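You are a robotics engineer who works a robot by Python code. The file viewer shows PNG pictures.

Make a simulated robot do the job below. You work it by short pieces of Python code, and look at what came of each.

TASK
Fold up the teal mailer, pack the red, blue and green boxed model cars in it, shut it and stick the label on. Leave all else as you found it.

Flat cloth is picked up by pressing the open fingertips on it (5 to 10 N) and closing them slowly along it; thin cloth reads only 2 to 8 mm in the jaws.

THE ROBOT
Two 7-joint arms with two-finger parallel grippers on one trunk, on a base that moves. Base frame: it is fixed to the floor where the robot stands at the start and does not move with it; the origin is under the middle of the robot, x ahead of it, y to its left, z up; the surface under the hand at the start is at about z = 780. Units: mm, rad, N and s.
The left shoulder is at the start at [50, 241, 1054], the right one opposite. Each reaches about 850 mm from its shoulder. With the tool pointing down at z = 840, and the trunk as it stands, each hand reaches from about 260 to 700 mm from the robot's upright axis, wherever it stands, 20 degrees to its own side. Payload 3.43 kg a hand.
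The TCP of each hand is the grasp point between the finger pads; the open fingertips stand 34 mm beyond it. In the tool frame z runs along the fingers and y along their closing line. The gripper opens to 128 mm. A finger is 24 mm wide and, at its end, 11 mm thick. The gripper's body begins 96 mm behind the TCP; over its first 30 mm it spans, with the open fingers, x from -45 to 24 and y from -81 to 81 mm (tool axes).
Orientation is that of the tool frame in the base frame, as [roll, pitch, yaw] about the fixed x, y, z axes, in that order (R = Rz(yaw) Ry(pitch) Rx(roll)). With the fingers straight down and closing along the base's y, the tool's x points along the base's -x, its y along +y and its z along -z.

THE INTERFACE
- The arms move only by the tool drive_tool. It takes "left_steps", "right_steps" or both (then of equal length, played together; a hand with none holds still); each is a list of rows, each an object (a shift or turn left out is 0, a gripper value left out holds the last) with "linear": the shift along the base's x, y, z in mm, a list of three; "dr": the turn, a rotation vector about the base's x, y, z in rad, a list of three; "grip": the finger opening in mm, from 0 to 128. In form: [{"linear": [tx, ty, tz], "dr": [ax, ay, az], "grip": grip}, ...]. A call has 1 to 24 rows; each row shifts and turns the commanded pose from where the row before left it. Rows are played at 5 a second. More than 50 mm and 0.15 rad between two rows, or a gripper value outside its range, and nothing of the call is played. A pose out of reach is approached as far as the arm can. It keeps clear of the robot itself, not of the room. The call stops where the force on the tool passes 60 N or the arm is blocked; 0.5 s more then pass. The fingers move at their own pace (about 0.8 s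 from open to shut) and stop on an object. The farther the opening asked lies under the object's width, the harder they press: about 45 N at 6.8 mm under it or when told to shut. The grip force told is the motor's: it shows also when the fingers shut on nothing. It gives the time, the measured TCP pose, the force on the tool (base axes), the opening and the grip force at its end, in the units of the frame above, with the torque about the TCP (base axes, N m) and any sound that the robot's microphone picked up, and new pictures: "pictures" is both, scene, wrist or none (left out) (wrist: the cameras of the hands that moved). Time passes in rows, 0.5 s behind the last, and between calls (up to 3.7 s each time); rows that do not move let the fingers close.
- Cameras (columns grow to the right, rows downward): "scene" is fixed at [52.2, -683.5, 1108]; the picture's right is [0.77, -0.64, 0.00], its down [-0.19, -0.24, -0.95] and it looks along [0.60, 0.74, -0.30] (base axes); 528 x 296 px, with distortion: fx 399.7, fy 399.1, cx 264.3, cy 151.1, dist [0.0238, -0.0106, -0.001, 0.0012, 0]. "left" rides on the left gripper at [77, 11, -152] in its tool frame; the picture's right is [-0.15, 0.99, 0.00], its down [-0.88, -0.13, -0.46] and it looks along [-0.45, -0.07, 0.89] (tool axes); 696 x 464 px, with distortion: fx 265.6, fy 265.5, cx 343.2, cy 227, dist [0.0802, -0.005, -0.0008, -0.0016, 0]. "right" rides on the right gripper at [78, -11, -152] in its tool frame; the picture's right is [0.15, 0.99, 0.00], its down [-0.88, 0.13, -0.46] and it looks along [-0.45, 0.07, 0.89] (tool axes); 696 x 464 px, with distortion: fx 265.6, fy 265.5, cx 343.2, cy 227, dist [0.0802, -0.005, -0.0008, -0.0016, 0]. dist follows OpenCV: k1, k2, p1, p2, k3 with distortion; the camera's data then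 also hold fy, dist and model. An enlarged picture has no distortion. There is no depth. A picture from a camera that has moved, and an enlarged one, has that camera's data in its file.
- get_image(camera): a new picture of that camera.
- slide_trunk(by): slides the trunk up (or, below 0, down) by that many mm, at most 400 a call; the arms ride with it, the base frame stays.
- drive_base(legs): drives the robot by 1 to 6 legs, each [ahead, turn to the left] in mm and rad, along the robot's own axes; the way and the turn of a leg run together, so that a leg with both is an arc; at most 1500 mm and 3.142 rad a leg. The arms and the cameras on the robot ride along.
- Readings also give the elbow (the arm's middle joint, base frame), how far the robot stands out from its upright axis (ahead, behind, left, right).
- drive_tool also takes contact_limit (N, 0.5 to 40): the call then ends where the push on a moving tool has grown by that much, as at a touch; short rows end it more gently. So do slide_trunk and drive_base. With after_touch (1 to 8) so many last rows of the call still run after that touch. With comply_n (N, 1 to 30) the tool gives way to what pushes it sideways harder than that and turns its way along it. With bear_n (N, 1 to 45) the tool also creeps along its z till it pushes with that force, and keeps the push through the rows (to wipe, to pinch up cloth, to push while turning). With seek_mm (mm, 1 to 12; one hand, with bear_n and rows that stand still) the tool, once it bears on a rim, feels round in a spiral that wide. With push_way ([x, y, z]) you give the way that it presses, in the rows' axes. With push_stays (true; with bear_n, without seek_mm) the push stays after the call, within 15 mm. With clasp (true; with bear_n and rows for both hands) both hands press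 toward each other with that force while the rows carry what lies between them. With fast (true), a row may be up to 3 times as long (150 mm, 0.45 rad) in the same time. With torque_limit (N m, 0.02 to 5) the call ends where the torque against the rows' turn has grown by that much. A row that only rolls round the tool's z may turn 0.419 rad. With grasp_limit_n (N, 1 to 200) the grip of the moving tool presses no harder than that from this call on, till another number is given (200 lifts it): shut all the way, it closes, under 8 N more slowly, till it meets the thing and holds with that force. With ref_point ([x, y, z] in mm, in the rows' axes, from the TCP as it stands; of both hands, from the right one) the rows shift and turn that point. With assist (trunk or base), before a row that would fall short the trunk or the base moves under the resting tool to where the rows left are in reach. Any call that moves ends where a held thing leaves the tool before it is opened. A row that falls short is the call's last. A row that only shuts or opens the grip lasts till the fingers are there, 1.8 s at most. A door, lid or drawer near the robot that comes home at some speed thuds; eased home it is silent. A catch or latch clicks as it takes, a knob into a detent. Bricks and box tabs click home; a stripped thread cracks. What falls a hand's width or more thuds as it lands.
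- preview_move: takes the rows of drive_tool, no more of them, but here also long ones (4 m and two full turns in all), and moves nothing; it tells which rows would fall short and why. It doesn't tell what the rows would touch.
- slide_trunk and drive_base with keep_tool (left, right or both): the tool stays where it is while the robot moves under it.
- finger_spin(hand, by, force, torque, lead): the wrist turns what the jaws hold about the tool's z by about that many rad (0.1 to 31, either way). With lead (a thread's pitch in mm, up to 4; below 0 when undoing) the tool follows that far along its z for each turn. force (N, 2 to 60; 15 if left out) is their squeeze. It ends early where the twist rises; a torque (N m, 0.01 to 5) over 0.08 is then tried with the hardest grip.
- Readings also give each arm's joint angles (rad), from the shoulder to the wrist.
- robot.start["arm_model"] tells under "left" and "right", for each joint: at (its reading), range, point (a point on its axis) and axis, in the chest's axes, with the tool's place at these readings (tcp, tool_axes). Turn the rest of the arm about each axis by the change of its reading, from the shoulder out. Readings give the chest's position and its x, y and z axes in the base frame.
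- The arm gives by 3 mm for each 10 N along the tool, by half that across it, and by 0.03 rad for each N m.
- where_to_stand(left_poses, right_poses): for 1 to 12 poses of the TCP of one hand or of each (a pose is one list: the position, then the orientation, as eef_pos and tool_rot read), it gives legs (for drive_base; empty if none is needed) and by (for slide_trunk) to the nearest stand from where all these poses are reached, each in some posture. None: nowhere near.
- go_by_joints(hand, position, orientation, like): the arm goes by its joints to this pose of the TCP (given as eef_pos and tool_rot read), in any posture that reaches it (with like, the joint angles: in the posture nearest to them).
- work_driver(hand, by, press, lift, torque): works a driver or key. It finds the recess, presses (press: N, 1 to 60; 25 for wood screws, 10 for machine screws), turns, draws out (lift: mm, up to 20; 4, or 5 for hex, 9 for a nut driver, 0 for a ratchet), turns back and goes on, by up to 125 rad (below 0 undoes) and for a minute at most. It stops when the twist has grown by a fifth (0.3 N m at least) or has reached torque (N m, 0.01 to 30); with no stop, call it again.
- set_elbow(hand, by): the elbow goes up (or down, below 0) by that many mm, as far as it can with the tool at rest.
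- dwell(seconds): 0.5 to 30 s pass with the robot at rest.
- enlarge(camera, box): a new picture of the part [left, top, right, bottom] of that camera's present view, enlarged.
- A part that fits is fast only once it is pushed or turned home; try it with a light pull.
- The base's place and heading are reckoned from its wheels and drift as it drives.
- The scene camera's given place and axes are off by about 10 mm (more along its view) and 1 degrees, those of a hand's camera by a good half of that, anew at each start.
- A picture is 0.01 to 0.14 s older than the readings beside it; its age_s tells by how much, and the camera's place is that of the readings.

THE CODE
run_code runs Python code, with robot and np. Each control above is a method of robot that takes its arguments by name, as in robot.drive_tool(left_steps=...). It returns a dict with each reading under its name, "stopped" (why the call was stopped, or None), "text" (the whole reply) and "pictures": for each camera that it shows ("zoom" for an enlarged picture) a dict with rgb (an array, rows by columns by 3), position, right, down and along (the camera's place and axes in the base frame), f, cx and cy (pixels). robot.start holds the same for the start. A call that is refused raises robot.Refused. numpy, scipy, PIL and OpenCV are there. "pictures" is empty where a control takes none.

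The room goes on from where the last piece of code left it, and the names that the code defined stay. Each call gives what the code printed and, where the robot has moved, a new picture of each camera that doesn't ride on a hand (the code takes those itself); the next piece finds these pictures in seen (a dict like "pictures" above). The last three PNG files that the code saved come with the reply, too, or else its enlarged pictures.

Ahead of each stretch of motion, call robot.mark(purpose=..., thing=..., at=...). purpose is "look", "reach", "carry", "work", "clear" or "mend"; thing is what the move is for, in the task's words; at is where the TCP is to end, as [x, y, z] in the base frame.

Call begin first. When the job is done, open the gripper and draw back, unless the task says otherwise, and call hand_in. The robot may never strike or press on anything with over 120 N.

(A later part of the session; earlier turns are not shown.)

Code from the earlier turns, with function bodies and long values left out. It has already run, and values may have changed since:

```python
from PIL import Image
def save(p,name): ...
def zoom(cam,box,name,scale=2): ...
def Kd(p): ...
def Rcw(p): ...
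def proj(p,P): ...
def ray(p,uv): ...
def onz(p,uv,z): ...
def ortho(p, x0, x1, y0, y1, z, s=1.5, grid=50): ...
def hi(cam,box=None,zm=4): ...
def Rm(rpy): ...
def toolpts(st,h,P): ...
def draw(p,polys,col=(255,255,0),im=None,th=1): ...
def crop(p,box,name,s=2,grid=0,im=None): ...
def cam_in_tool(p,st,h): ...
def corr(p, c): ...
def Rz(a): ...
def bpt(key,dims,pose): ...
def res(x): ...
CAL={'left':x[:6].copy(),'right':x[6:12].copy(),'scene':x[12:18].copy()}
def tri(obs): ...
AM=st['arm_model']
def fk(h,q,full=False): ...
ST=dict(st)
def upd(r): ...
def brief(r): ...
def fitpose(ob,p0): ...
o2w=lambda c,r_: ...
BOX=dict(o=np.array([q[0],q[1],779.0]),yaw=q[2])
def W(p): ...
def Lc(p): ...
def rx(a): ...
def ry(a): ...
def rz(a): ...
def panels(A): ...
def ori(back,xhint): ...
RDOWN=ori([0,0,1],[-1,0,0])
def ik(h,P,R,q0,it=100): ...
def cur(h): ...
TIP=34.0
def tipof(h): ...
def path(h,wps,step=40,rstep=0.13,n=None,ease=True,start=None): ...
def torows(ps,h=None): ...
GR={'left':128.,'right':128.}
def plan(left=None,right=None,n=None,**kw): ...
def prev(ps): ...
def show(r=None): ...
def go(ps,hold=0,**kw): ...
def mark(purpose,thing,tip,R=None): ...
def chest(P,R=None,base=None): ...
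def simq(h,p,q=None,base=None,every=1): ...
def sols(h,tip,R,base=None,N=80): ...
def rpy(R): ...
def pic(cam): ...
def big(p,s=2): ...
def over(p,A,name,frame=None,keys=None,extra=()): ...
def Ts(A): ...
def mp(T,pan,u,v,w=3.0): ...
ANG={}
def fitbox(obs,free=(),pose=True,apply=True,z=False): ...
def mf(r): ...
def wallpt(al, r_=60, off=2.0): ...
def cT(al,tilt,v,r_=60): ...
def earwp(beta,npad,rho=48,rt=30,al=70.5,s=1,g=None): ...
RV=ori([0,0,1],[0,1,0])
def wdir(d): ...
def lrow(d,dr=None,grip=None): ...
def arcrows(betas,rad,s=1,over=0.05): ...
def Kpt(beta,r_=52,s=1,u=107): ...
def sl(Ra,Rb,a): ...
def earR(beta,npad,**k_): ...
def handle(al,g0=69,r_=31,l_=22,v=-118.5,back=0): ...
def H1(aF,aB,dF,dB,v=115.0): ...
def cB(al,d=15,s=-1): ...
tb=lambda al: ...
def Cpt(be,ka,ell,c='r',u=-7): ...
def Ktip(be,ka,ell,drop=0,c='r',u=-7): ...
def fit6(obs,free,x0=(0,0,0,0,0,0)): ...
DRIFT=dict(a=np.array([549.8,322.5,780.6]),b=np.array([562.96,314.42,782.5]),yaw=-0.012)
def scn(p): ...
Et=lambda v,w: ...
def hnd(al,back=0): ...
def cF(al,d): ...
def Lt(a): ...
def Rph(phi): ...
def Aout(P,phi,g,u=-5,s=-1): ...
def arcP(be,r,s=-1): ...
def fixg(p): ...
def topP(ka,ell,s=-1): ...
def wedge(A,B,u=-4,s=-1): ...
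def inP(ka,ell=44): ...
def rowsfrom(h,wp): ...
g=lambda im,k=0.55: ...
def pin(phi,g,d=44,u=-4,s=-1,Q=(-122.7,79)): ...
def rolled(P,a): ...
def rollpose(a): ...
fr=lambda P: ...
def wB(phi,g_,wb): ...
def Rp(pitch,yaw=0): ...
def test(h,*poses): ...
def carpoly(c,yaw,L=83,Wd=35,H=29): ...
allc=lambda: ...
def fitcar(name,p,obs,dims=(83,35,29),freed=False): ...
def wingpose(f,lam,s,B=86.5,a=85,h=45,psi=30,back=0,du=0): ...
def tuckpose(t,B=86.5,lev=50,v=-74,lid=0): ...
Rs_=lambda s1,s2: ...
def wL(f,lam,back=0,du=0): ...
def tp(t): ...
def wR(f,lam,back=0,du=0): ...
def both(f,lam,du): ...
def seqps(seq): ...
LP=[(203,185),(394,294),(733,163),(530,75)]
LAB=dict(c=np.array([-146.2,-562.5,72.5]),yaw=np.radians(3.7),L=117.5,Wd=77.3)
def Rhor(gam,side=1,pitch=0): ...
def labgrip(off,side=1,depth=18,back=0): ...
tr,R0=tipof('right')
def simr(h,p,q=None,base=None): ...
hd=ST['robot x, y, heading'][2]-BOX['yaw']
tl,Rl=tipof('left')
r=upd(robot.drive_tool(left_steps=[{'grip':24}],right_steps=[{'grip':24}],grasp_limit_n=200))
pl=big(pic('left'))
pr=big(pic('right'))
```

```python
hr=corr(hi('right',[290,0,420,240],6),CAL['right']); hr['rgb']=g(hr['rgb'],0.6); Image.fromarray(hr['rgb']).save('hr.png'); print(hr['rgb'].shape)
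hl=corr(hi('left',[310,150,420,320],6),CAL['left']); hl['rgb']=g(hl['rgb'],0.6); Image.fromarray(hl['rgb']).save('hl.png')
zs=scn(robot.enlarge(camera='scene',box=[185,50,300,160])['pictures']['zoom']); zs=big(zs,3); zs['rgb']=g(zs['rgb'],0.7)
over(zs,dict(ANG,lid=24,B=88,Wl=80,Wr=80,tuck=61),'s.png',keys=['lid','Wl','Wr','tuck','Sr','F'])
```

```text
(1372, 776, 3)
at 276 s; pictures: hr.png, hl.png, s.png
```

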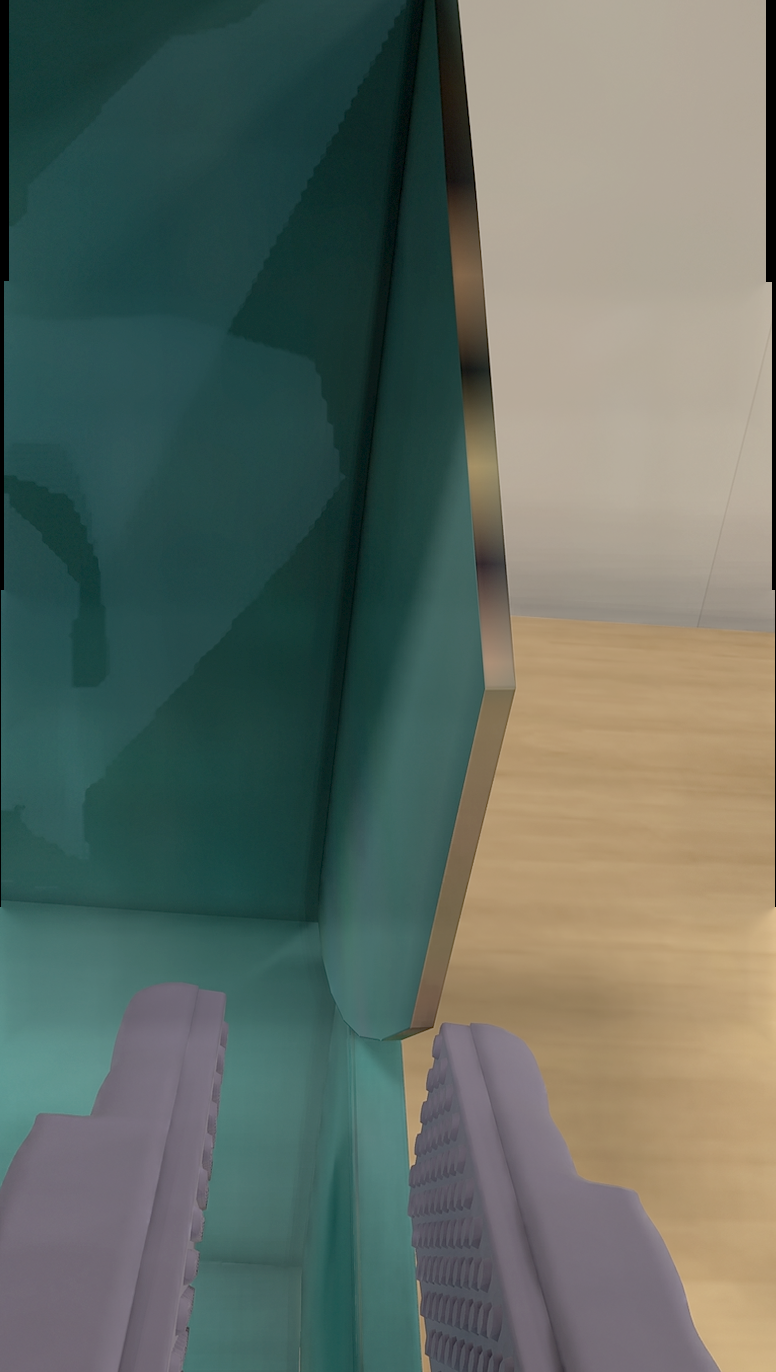

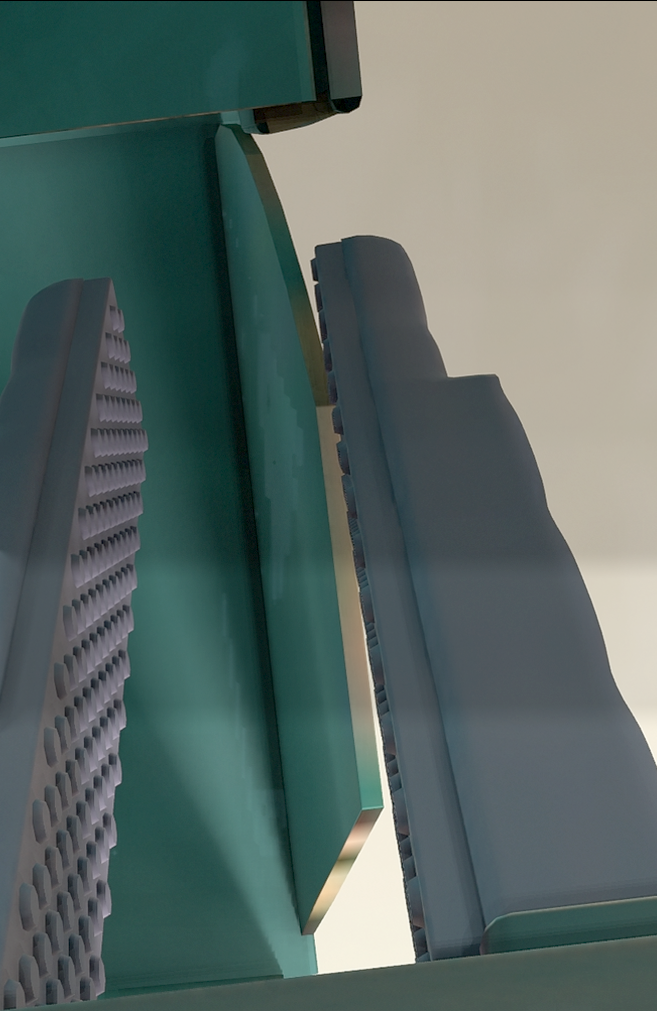

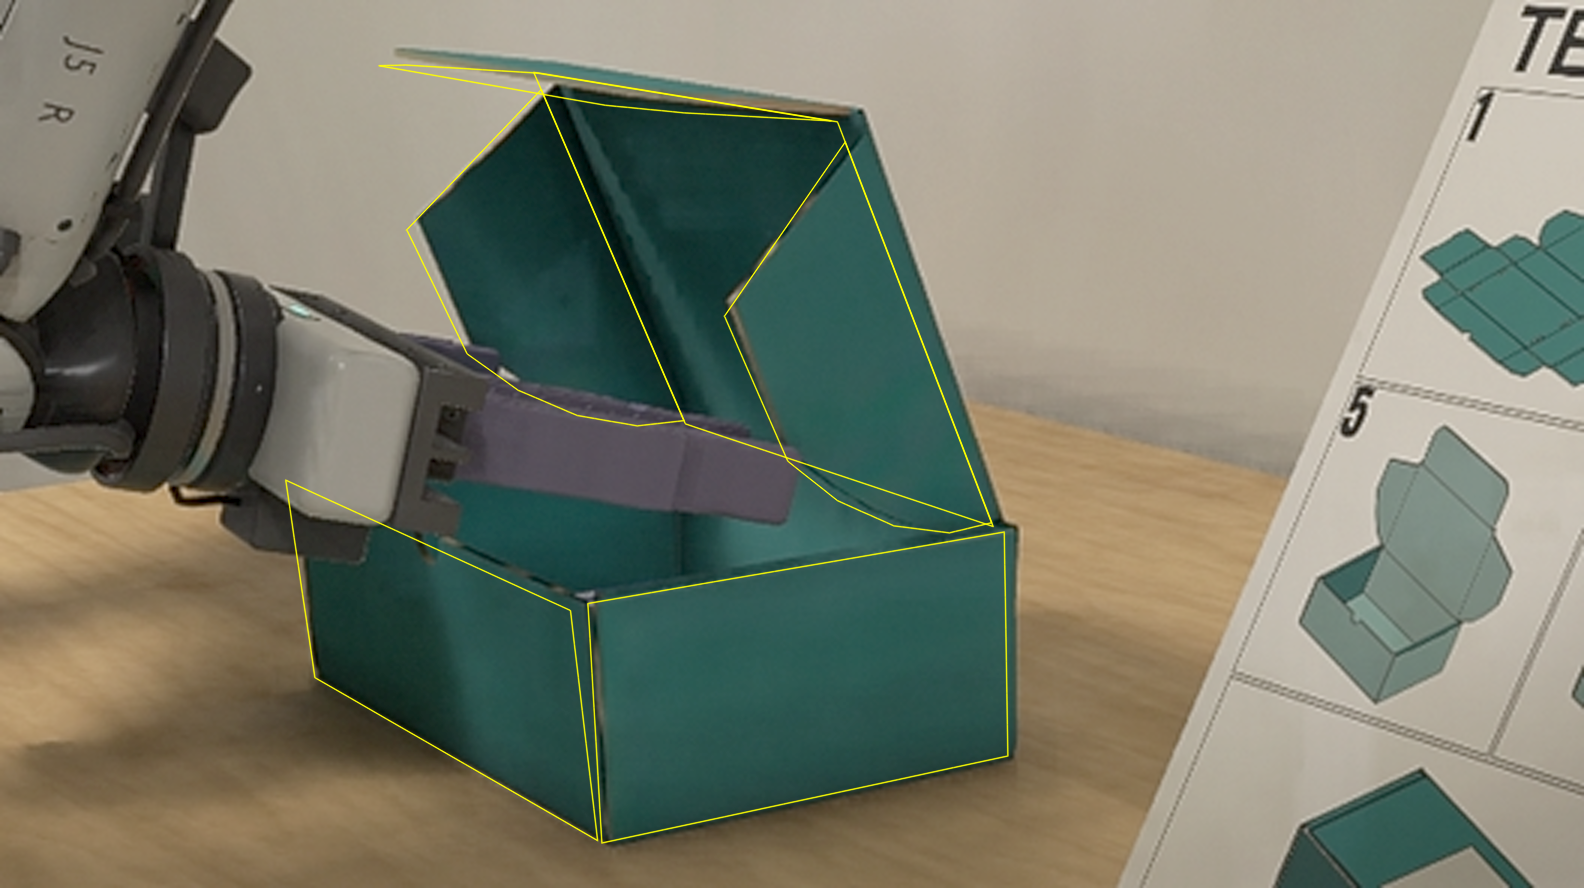

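```python
r=upd(robot.dwell(seconds=1.0)); mf(r); show()
obs=[(hr,('Wr',275,-178,1.5),(500,688)),(hr,('Wr',222,-177,1.5),(423,1028)),(hr,('B',156.5,-108.5,3),(317,921)),(hl,('Wl',275,178,1.5),(371,807)),(hl,('Wl',222,177,1.5),(326,406)),
(zs,('Wr',275,-178,1.5),(729,301)),(zs,('Wl',275,178,1.5),(418,219)),(zs,('lid',307,-110,1.5),(860,112)),(zs,('Sr',-78.2,-121,0),(604,845)),(zs,('Sr',78.2,-121,0),(1014,757)),(zs,('Sr',78.2,-200,0),(1018,527)),(zs,('F',-155,-118,1.5),(585,600))]
ANG.update(lid=23,B=88,Wl=80,Wr=80,tuck=61)
fitbox(obs,free=['lid','B','Wl','Wr','F'])
T=Ts(ANG)
for c,s_ in(('Wl',1),('Wr',-1)): print(c,[mp(T,c,156.5+a,s_*(110+h),0).round(1) for a,h in((8.5,18),(23.5,38),(65.5,67),(118.5,68))])
show()
```

```text
{'left': array([ 0.07, -0.18, -0.08]), 'right': array([ 0.  , -1.  ,  0.15])}
left tip [-14.3 106.9 109.5] back [-0.96 -0.02  0.27] x [-0.27 -0.05 -0.96] F [0.1 0.3 0.3] M [ 0.03  0.   -0.03] op 23.8 0.1 q [ 1.73  0.27 -2.06  2.22  0.24 -1.74  2.14]
right tip [ -11.  -108.8  109.7] back [-0.96  0.02  0.28] x [ 0.27 -0.06  0.96] F [-0.1 -0.3 -0.6] M [ 0.   -0.01 -0.03] op 24.2 0.1 q [ 2.13  0.36 -2.56  2.44 -2.86  1.61  2.57]
shift [1.7 0.6 0. ] dyaw deg 0.09 {'lid': np.float64(21.0), 'B': np.float64(88.8), 'Wl': np.float64(83.4), 'Wr': np.float64(83.9), 'F': np.float64(89.3)} res mm [3.2 3.6 1.1 0.5 0.9 1.1 0.2 2.4 1.2 0.7 2.6 2. ]
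Wl [array([ 60.1, 113.6,  82. ]), array([ 36.3, 115.8,  89.4]), array([ -5. , 119.2, 119.2]), array([-23.8, 119.3, 168.7])]
Wr [array([  60.1, -113.4,   82. ]), array([  36.3, -115.5,   89.4]), array([  -5. , -118.6,  119.1]), array([ -23.9, -118.7,  168.7])]
left tip [-15.9 106.4 109.5] back [-0.96 -0.02  0.27] x [-0.27 -0.05 -0.96] F [0.1 0.3 0.3] M [ 0.03  0.   -0.03] op 23.8 0.1 q [ 1.73  0.27 -2.06  2.22  0.24 -1.74  2.14]
right tip [ -12.9 -109.3  109.7] back [-0.96  0.02  0.28] x [ 0.27 -0.06  0.96] F [-0.1 -0.3 -0.6] M [ 0.   -0.01 -0.03] op 24.2 0.1 q [ 2.13  0.36 -2.56  2.44 -2.86  1.61  2.57]
at 277 s; pictures: scene
```

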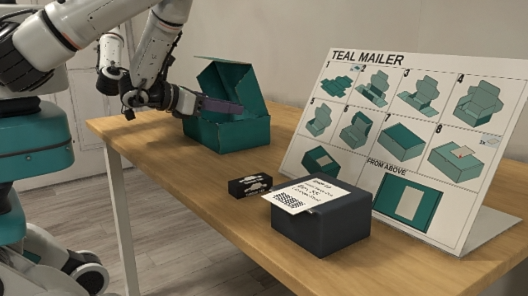

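```python
LAB['c']=LAB['c']+[-1.7,-0.6,0]
ST0=dict(ST)
def withstand(bk,turn,dz=0):
    ST.update(ST0); x,y,hd_=ST0['robot x, y, heading']; a=np.array([x,y,0.]); a2=a-bk*np.array([np.cos(hd_+turn/3),np.sin(hd_+turn/3),0]); R=Rz(turn)
    ST['chest position']=(a2+R@(np.array(ST0['chest position'])-a)+[0,0,dz]).tolist(); ST['chest axes']=(np.array(ST0['chest axes'])@R.T).tolist()
    for h in('left','right'):
        ST[h+'_eef_pos']=(a2+R@(np.array(ST0[h+'_eef_pos'])-a)+[0,0,dz]).tolist(); ST[h+'_tool_rot']=(np.array(ST0[h+'_tool_rot'])+[0,0,turn]).tolist()
def lidwedge(lam,t,x=47,b=27,v=30,Bw=None):
    Bw=ANG['B'] if Bw is None else Bw
    T=Ts(dict(ANG,B=Bw,lid=lam+90-Bw,tuck=t)); A=mp(T,'tuck',307+x,v,0); B_=mp(T,'lid',307-b,v,0); d=B_-A; gq=np.linalg.norm(d); pt=np.degrees(np.arctan2(d[2],d[0]))
    return (A+B_)/2,ry(-pt)@RV,round(gq,1),pt
for lam,t in((20,61),(20,80),(20,105),(45,105),(68,105)): w_=lidwedge(lam,t); print(lam,t,w_[0].round(0),w_[2],round(w_[3],1))
for bk,turn in ((75,-0.25),(75,-0.4),(110,-0.4),(75,-0.55)):
    withstand(bk,turn); tr,R0=tipof('right'); tl,Rl=tipof('left'); print('stand',bk,turn,tr.round(0))
    for off in (0,0.3):
        pk=labgrip(off,-1,back=45); Rm_=Rhor(off/2-0.1,-1,0.7)
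        wr=[(tr+[20,-70,50],Rz(turn)@ry(30)@Rz(-turn)@R0,22),((-215,-480,150),Rm_,36),(pk[0],pk[1],36)]
        q,*a=simr('right',path('right',wr,step=45,rstep=0.145))
        p2=path('right',[(labgrip(off,-1)[0]+[-10,0,50],None,0),((-90,-300,135),Rhor(off+0.1,-1),0),(np.array([-42,0,97]),Rhor(off,-1),0)],start=pk)
        q2,*b=simr('right',p2,q=q); print('  R',off,q.round(2),np.array(a),q2.round(2),np.array(b))
    w0=lidwedge(20,105)
    pl_=path('left',[((-130,40,200),ry(-45)@Rz(-0.8)@RDOWN),((-30,30,260),ry(-10)@RV),w0[:2]],step=45,rstep=0.145); q,*a=simr('left',pl_)
    q2,*b=simr('left',[(w_[0]-TIP*w_[1][:,2],w_[1],0) for w_ in[lidwedge(l,105) for l in range(20,70,6)]],q=q); print('  L',q.round(2),np.array(a),q2.round(2),np.array(b))
ST.update(ST0)
```

```text
20 61 [ 10.  30. 213.] 66.1 -30.7
20 80 [ 10.  30. 206.] 60.0 -17.6
20 105 [ 14.  30. 196.] 50.0 1.0
45 105 [-29.  30. 157.] 50.0 26.0
68 105 [-51.  30. 109.] 50.0 49.0
stand 75 -0.25 [-141. -235.  110.]
  R 0 [ 2.77  2.5  -2.44  1.64 -0.99  0.77  0.21] [0.005 0.02  0.4  ] [ 2.86  2.55 -2.55  2.49 -1.78  0.96  1.31] [1.1  0.02 0.38]
  R 0.3 [ 2.93  2.31 -2.5   1.27 -0.82  1.18  0.07] [0.036 0.02  0.32 ] [ 2.88  2.55 -2.55  2.49 -1.63  1.03  1.2 ] [0.978 0.02  0.12 ]
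  L [ 1.91 -0.15 -1.71  0.13  1.8  -1.85 -1.09] [0.005 0.1   0.38 ] [ 2.01  0.38 -1.99  2.02  0.99 -1.41  0.37] [0.005 0.1   0.68 ]
stand 75 -0.4 [-187. -300.  110.]
  R 0 [ 1.82  1.48 -2.54  1.57  1.11  0.78 -1.2 ] [0.005 0.02  1.69 ] [ 1.33 -0.01 -1.93  1.69  2.81  1.46 -2.83] [0.   0.03 0.25]
  R 0.3 [ 1.63  1.24 -2.51  1.07  0.87  1.23 -0.79] [0.005 0.02  0.69 ] [ 1.43  0.19 -2.    1.79  2.65  1.09 -2.67] [0.   0.04 0.28]
  L [ 1.96  0.3  -1.72  0.77  1.84 -1.81 -0.76] [0.   0.07 0.23] [ 2.02  0.56 -2.    2.15  0.98 -1.51  0.42] [0.   0.2  0.32]
stand 110 -0.4 [-222. -297.  110.]
  R 0 [ 1.77  1.35 -2.53  1.49 -1.91 -0.81  1.91] [0.005 0.02  0.57 ] [ 1.46 -0.09 -2.04  1.57 -0.21 -1.38  0.46] [0.   0.04 0.23]
  R 0.3 [ 1.43  1.19 -2.19  0.97  0.76  1.17 -0.7 ] [0.005 0.02  0.71 ] [ 1.29  0.21 -1.82  1.65  2.61  0.91 -2.8 ] [0.   0.21 0.42]
  L [ 1.91  0.01 -1.8   0.13  1.84 -1.86 -1.11] [0.001 0.1   0.42 ] [ 2.06  0.54 -2.09  2.04  0.99 -1.39  0.36] [0.001 0.1   0.7  ]
stand 75 -0.55 [-243. -357.  110.]
  R 0 [ 1.72  1.17 -2.49  1.45 -1.9  -0.84  1.94] [0.005 0.02  0.32 ] [ 1.43 -0.2  -2.03  1.58 -0.25 -1.37  0.43] [0.   0.07 0.24]
  R 0.3 [ 1.13  1.08 -1.6   0.9   0.35  1.11 -0.52] [0.005 0.02  0.53 ] [ 0.42 -0.08 -0.93  1.66 -0.23 -0.45 -1.08] [0.   0.32 0.13]
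  L [ 2.25  0.49 -2.27  1.05  2.22 -1.6  -0.72] [0.055 0.04  0.33 ] [ 2.48  0.43 -2.53  2.28  1.13 -1.18  0.71] [0.   0.04 0.25]
at 277 s; pictures: none, as the robot has not moved
```

```python
ANG.update(tuck=61)
mark('clear','wings of the lid',np.array([-100,-100,110.]),tipof('left')[1])
r=upd(robot.drive_base(legs=[[-28,0],[-47,-0.4]])); show(r); print(r['robot x, y, heading'])
pl=big(pic('left')); pr=big(pic('right'))
pl['rgb']=g(pl['rgb'],0.75); pr['rgb']=g(pr['rgb'],0.75)
over(pl,ANG,'l.png',keys=['base','Tl','Tr','F','Sr','lid','Wr']); Image.fromarray(pr['rgb']).save('r.png')
```

```text
t 279.5 stopped: None
['stops so far: 1, the hardest at 76 N']
left tip [-105.5 -105.9  108.6] back [-0.89  0.37  0.27] x [-0.26  0.06 -0.96] F [-0.1 -0.   0.7] M [ 0.    0.04 -0.04] op 23.8 0.0 q [ 1.73  0.27 -2.06  2.21  0.24 -1.74  2.13]
right tip [-189.7 -303.8  109.3] back [-0.87  0.4   0.28] x [ 0.23 -0.17  0.96] F [-0.  -0.6 -1.4] M [-0.01 -0.   -0.03] op 24.1 0.1 q [ 2.13  0.36 -2.56  2.44 -2.86  1.61  2.57]
[86.9, 377.3, -0.486]
at 279 s; pictures: scene, l.png, r.png
```

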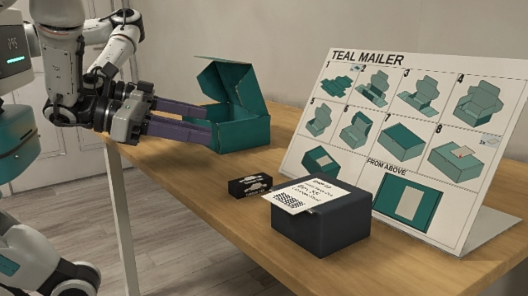

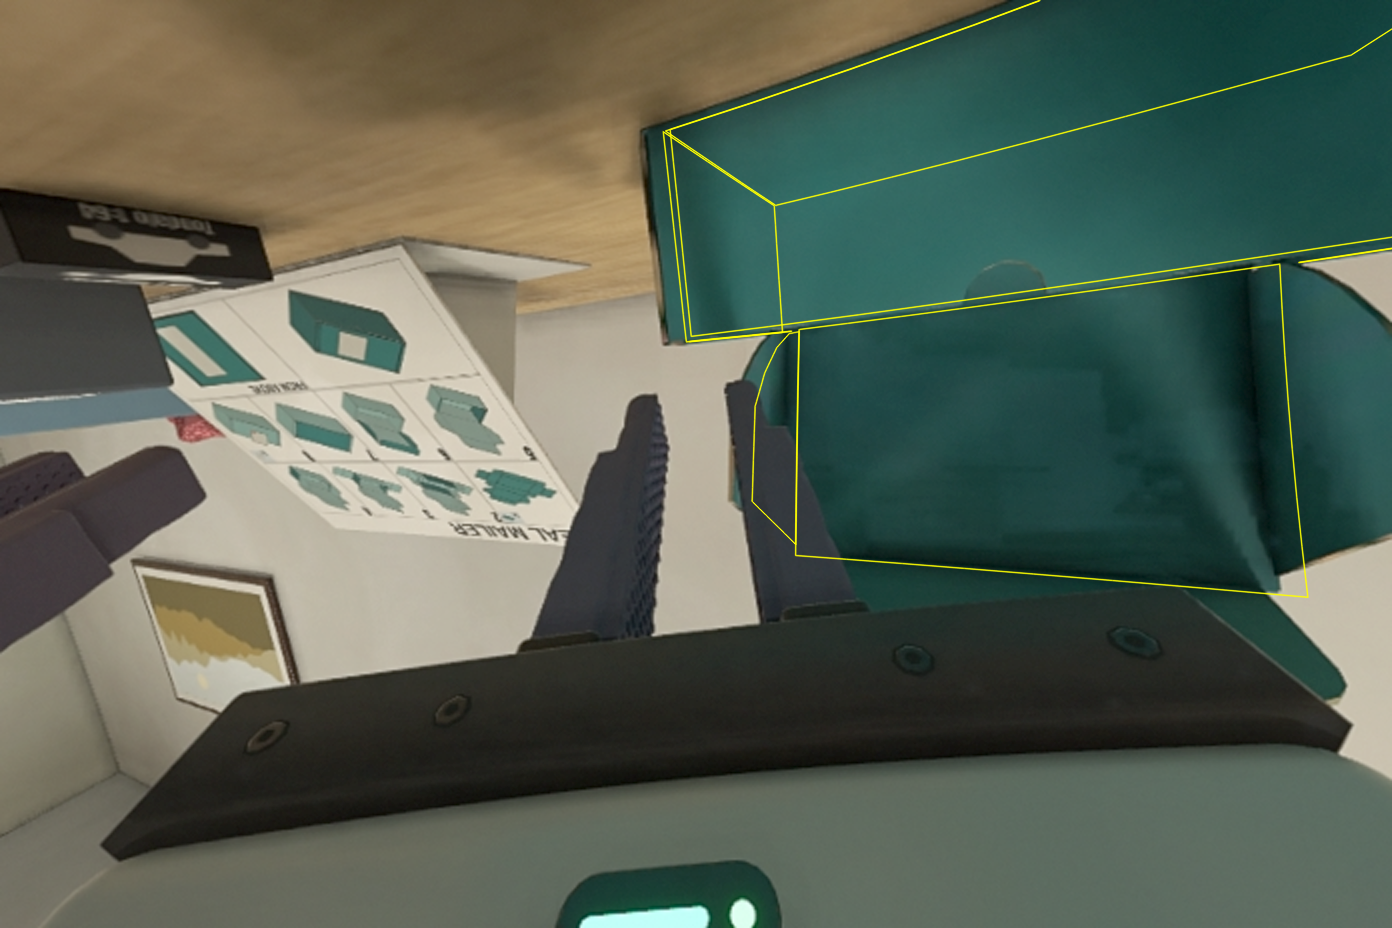

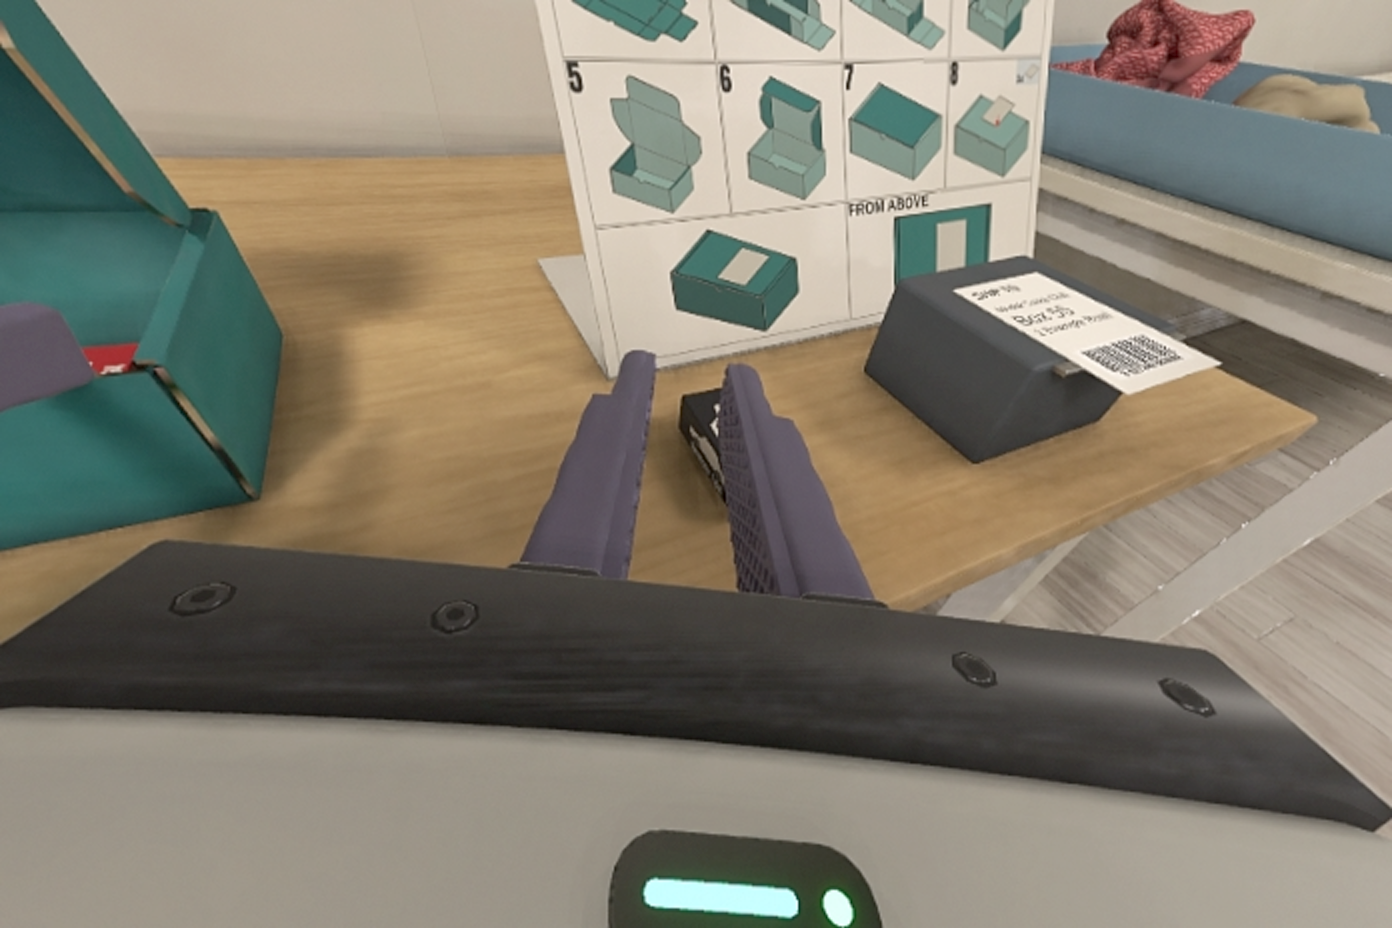

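```python
hrb=corr(hi('right',[0,0,170,280],4),CAL['right']); hrb['rgb']=g(hrb['rgb'],0.8); over(hrb,ANG,'hr.png',keys=['Sr','F','Wr','lid','Tr'])
hrl=corr(hi('right',[425,115,625,240],5),CAL['right']); Image.fromarray(hrl['rgb']).save('hr2.png')
hlb=corr(hi('left',[300,40,696,370],3),CAL['left']); hlb['rgb']=g(hlb['rgb'],0.65); over(hlb,ANG,'hl.png',keys=['Sr','F','lid','tuck'])
print(hrb['rgb'].shape,hrl['rgb'].shape,hlb['rgb'].shape)
```

```text
(1047, 598, 3) (613, 916, 3) (959, 1090, 3)
at 279 s; pictures: hr.png, hr2.png, hl.png
```

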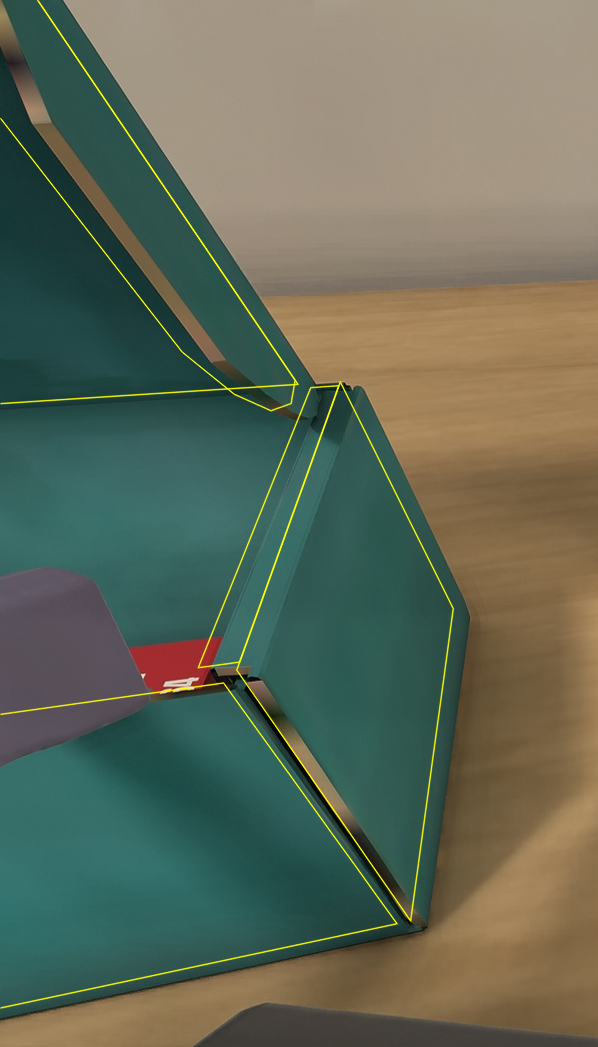

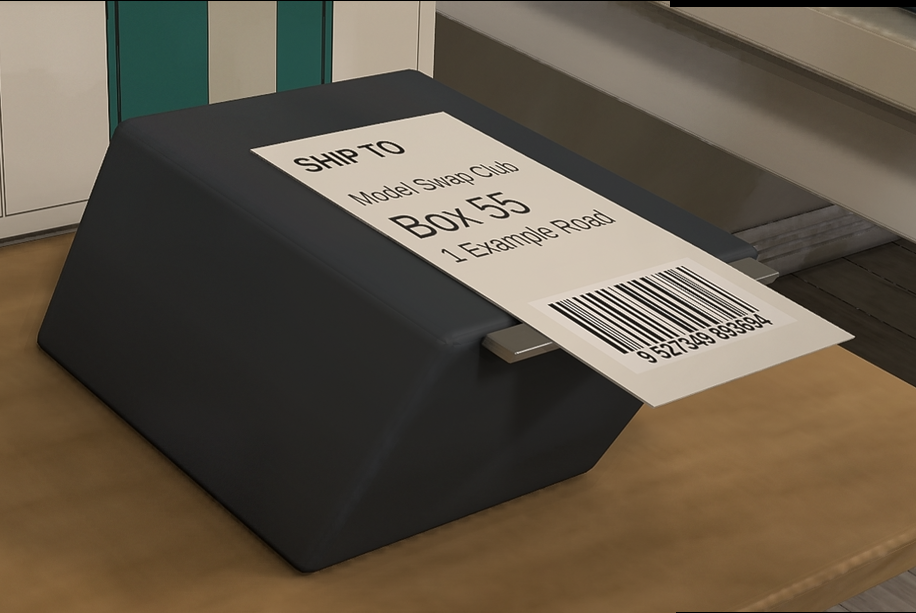

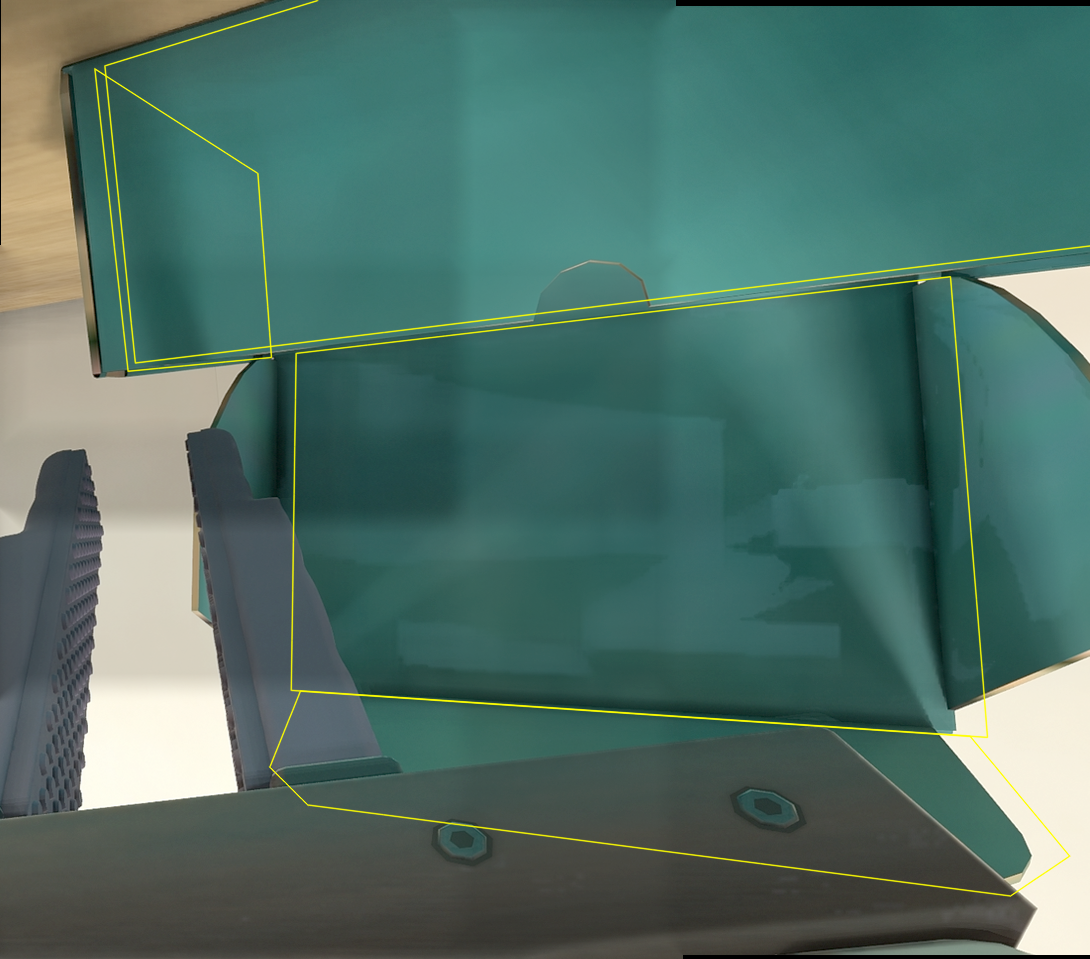

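```python
old=dict(o=BOX['o'].copy(),yaw=BOX['yaw'])
obs=[(hrb,('Sr',-79,-121,1.5),(419,926)),(hrb,('Sr',-79,-200,1.5),(253,682)),(hrb,('Sr',79,-200,0),(362,388)),(hrb,('Sr',79,-121,0),(470,618)),(hrb,('Wr',275,-178,1.5),(41,123)),(hrb,('Wr',222,-177,1.5),(218,361)),
(hlb,('Sr',-79,-121,1.5),(64,68)),(hlb,('Sr',-79,-200,1.5),(97,374)),(hlb,('lid',307,110,1.5),(955,731)),(hlb,('Wr',275,-178,1.5),(194,610)),(hlb,('F',-156,0,0),(592,313))]
fitbox(obs,free=['lid','Wr','F'])
# carry the drift over
dy=BOX['yaw']-old['yaw']; Rd=Rz(dy); mv=lambda P:BOX['o']+(np.asarray(P)-old['o'])@Rd.T
DRIFT['b']=mv(DRIFT['b']); DRIFT['yaw']+=dy
zl2=big(scn(robot.enlarge(camera='scene',box=[250,165,382,265])['pictures']['zoom']),3)
LR=[(655,406),(854,337),(443,112),(251,149)]
k3=zl2['rgb'].shape[1]/1056
c=np.array([Lc(tri([(zl2,(np.array(a)+.5)*k3-.5),(hrl,b)])) for a,b in zip(LP,LR)]); d=np.roll(c,-1,0)-c
print(c.round(1),np.linalg.norm(d,axis=1).round(1),np.degrees(np.arctan2(d[:,1],d[:,0])).round(1))
for h in (66,68,70,72):
    c2=Lc(onz(hrl,LR,780+h)); d=np.roll(c2,-1,0)-c2; print(h,c2.round(1).tolist(),np.linalg.norm(d,axis=1).round(1),np.degrees(np.arctan2(d[:,1],d[:,0])).round(1))
print('disp',Lc(onz(hrl,[(37,345),(305,574),(591,470)],780)).round(1))
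```

```text
shift [-2.7 -6.1  0. ] dyaw deg -1.35 {'lid': np.float64(21.5), 'Wr': np.float64(82.1), 'F': np.float64(99.0)} res mm [2.7 0.6 5.4 5.7 0.4 1.5 1.4 2.  2.3 2.4 1.4]
[[-207.  -526.5   72.9]
 [-201.8 -602.5   71.9]
 [ -86.7 -597.    72.6]
 [ -92.2 -520.7   73.5]] [ 76.2 115.2  76.5 115. ] [ -86.1    2.7   94.1 -177.1]
66 [[-198.5, -543.8, 66.0], [-193.7, -622.0, 66.0], [-73.9, -615.9, 66.0], [-78.5, -537.3, 66.0]] [ 78.4 120.   78.8 120.2] [ -86.5    2.9   93.3 -176.9]
68 [[-200.0, -539.8, 68.0], [-195.3, -617.1, 68.0], [-77.0, -611.1, 68.0], [-81.5, -533.4, 68.0]] [ 77.4 118.5  77.8 118.7] [ -86.5    2.9   93.3 -176.9]
70 [[-201.5, -535.9, 70.0], [-196.8, -612.2, 70.0], [-80.0, -606.3, 70.0], [-84.5, -529.6, 70.0]] [ 76.4 117.   76.8 117.2] [ -86.5    2.9   93.3 -176.9]
72 [[-203.0, -532.0, 72.0], [-198.4, -607.3, 72.0], [-83.1, -601.5, 72.0], [-87.5, -525.8, 72.0]] [ 75.4 115.5  75.8 115.7] [ -86.5    2.9   93.3 -176.9]
disp [[ -66.9 -498.6    0. ]
 [-172.5 -506.6    0. ]
 [-165.4 -623.3    0. ]]
at 279 s; pictures: 672_zoom.png
```

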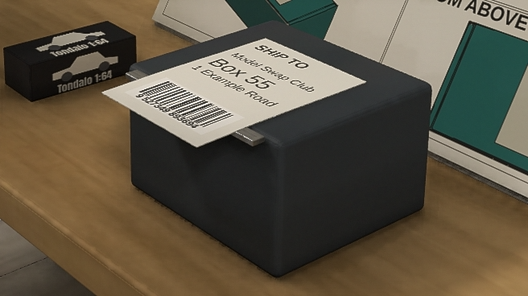

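```python
ANG['F']=89.3
over(hrb,ANG,'hr.png',keys=['Sr','F','Wr','lid','Tr']); over(hlb,ANG,'hl.png',keys=['Sr','F','lid','tuck','Wl'])
fitbox(obs[:6],free=['lid','Wr'],apply=False,z=True); fitbox(obs[6:10],free=['lid'],apply=False,z=True)
zs=big(scn(robot.enlarge(camera='scene',box=[185,50,300,160])['pictures']['zoom']),2); zs['rgb']=g(zs['rgb'],0.7); over(zs,ANG,'s.png',keys=['lid','Wl','Wr','tuck','Sr','F'])
```

```text
shift [ 5.4  4.7 -3.8] dyaw deg 0.82 {'lid': np.float64(20.6), 'Wr': np.float64(81.1)} res mm [0.5 0.4 0.7 2.7 0.2 0.4]
shift [ 0.5 -1.8 -0.2] dyaw deg -0.1 {'lid': np.float64(22.2)} res mm [0.4 0.6 1.4 0.6]
at 279 s; pictures: hr.png, hl.png, s.png
```

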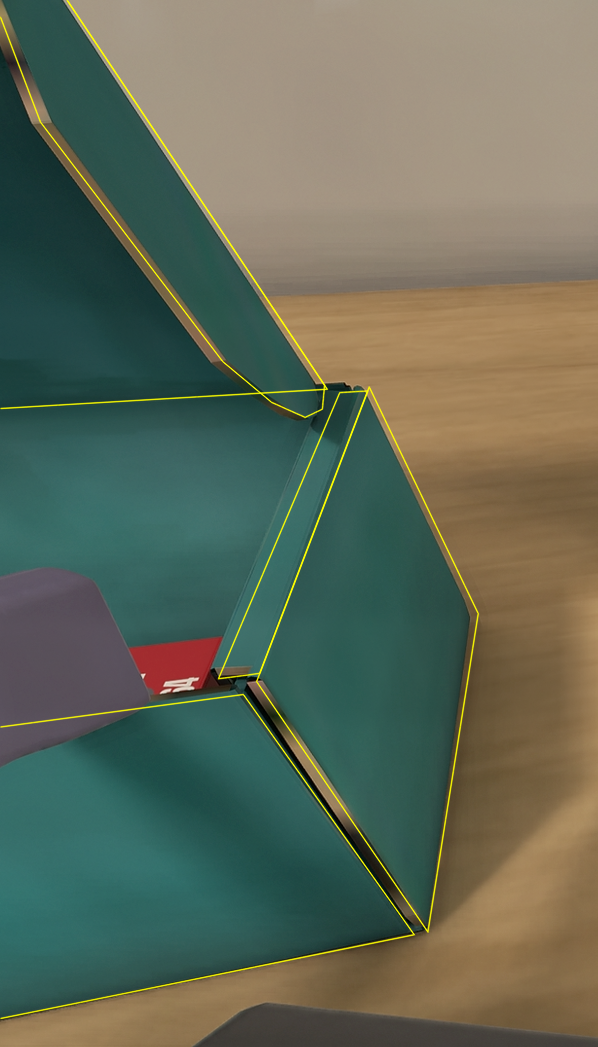

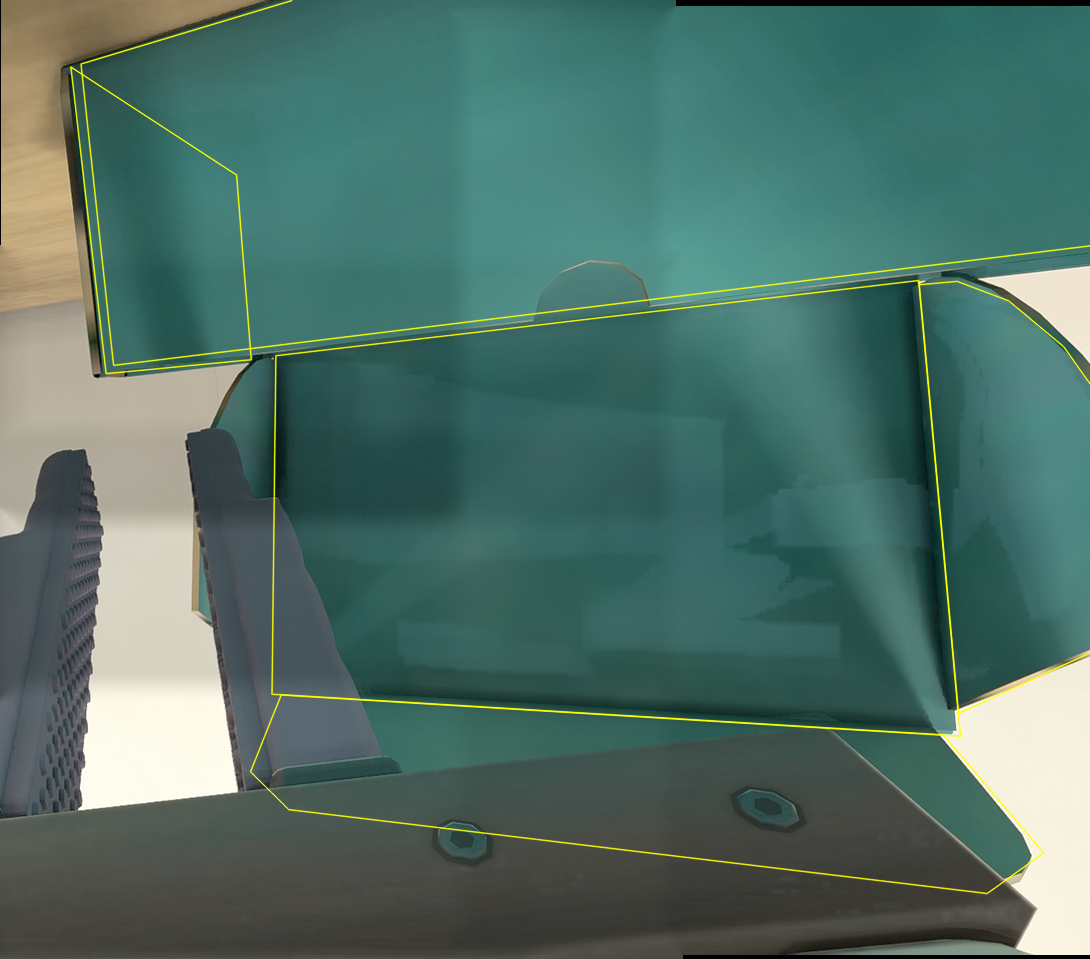

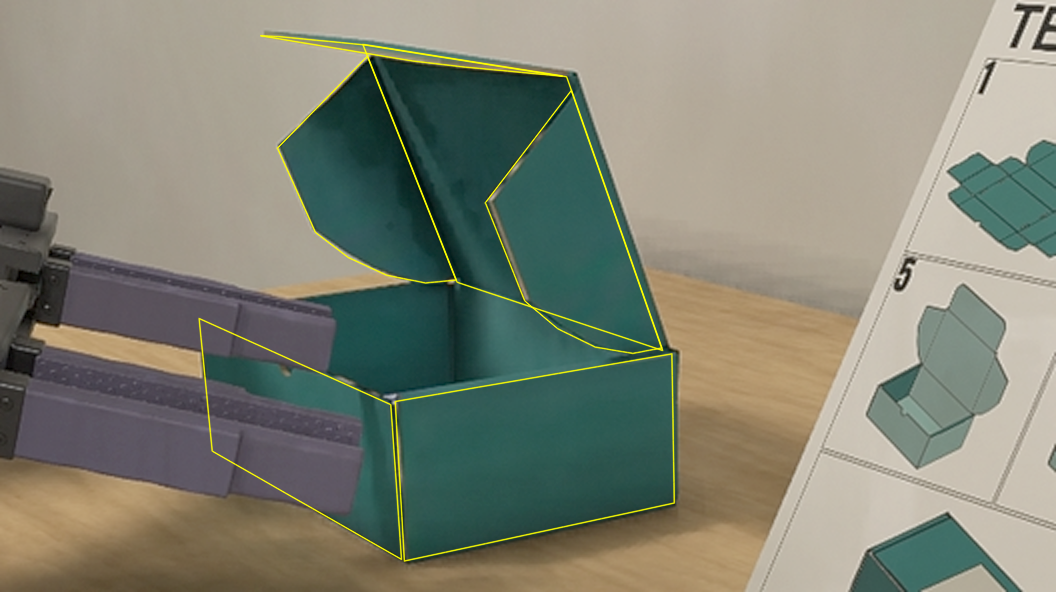

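```python
LAB=dict(c=np.array([-143,-567,72.]),yaw=np.radians(3.2),L=115.4,Wd=76)
ANG.update(lid=21.5,Wl=83,Wr=83)
tl,Rl=tipof('left'); Rw=ry(-3)@RV
preK=np.array([11,30,252.])
wl=[((-122,-55,170),sl(Rl,Rw,0.3),30),((-100,5,248),sl(Rl,Rw,0.66),42),((-35,28,270),sl(Rl,Rw,0.93),50),(preK,Rw,50)]
ps=plan(left=wl,step=45,rstep=0.145); ps={h:fixg(p) for h,p in ps.items()}; prev(ps); simq('left',ps['left'],every=4)
for b in ps['left']: print((b[0]+TIP*b[1][:,2]).round(0),(b[0]+b[1]@[77,11,-152]).round(0),round(b[2]))
```

```text
{'left': 14} every row is in reach
0 [ 1.73  0.27 -2.06  2.21  0.24 -1.74  2.14] 0.0 [351. 306.  38.]
4 [ 2.11  0.64 -1.92  2.39  0.84 -1.26  1.55] 0.0 [277. 412. 127.]
8 [ 2.35  0.79 -1.85  1.99  1.77 -1.22  0.4 ] 0.0 [218. 449. 159.]
12 [ 2.24  0.49 -1.84  1.21  2.05 -1.68 -0.44] 0.0 [275. 369. 173.]
14 [ 2.11  0.25 -1.89  0.7   2.   -1.82 -0.81] 0.0 [315. 299. 152.]
[-100. -102.  109.] [-284.  -22.   84.] 24
[-106.  -96.  117.] [-286.   -7.  102.] 24
[-114.  -83.  133.] [-287.   20.  137.] 24
[-119.  -71.  149.] [-283.   45.  172.] 28
[-122.  -59.  165.] [-274.   67.  209.] 28
[-121.  -45.  183.] [-260.   86.  246.] 32
[-118.  -31.  202.] [-242.  105.  285.] 32
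[-113.  -17.  221.] [-221.  120.  323.] 37
[-107.   -4.  238.] [-198.  130.  357.] 37
[-99.   6. 249.] [-172.  135.  386.] 42
[-86.  15. 258.] [-142.  135.  410.] 42
[-67.  22. 266.] [-105.  132.  430.] 50
[-43.  27. 270.] [-63. 123. 446.] 50
[-12.  29. 263.] [-17. 113. 446.] 50
[ 11.  30. 252.] [ 12. 107. 438.] 50
at 279 s; pictures: scene
```

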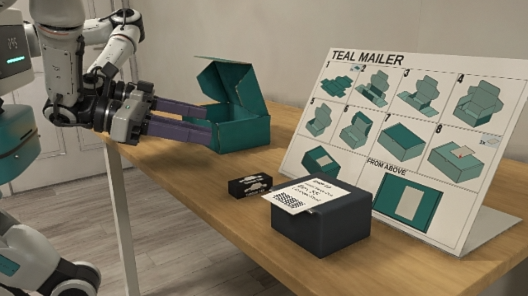

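```python
mark('reach','lid of the mailer',preK,Rw)
r=go(ps)
pl=big(pic('left')); pl['rgb']=g(pl['rgb'],0.75); over(pl,ANG,'l.png',keys=['Sl','F','lid','tuck','Wl','Tl'])
zs=big(scn(robot.enlarge(camera='scene',box=[165,30,300,160])['pictures']['zoom']),2); zs['rgb']=g(zs['rgb'],0.7)
t,R=tipof('left'); ex=[[t+R[:,1]*s_*25+R[:,0]*k_ for k_ in(-12,12)] for s_ in(-1,1)]
over(zs,ANG,'s.png',keys=['lid','tuck'],extra=ex)
```

```text
t 282.8 stopped: None
["left joints allow a turn about the tool's z of: [2.094, -3.84]", 'stops so far: 1, the hardest at 76 N']
left tip [ 10.8  28.7 253.7] back [-0.05 -0.    1.  ] x [0. 1. 0.] F [-0.5 -0.2  0.4] M [-0.01 -0.   -0.02] op 50.6 0.1 q [ 2.09  0.25 -1.83  0.7   1.95 -1.84 -0.81]
right tip [-180.7 -301.4  109.7] back [-0.88  0.38  0.28] x [ 0.23 -0.16  0.96] F [-0.2 -0.1 -0.4] M [ 0.02  0.   -0.01] op 24.1 0.0 q [ 2.13  0.36 -2.56  2.44 -2.87  1.61  2.57]
at 283 s; pictures: scene, l.png, s.png
```

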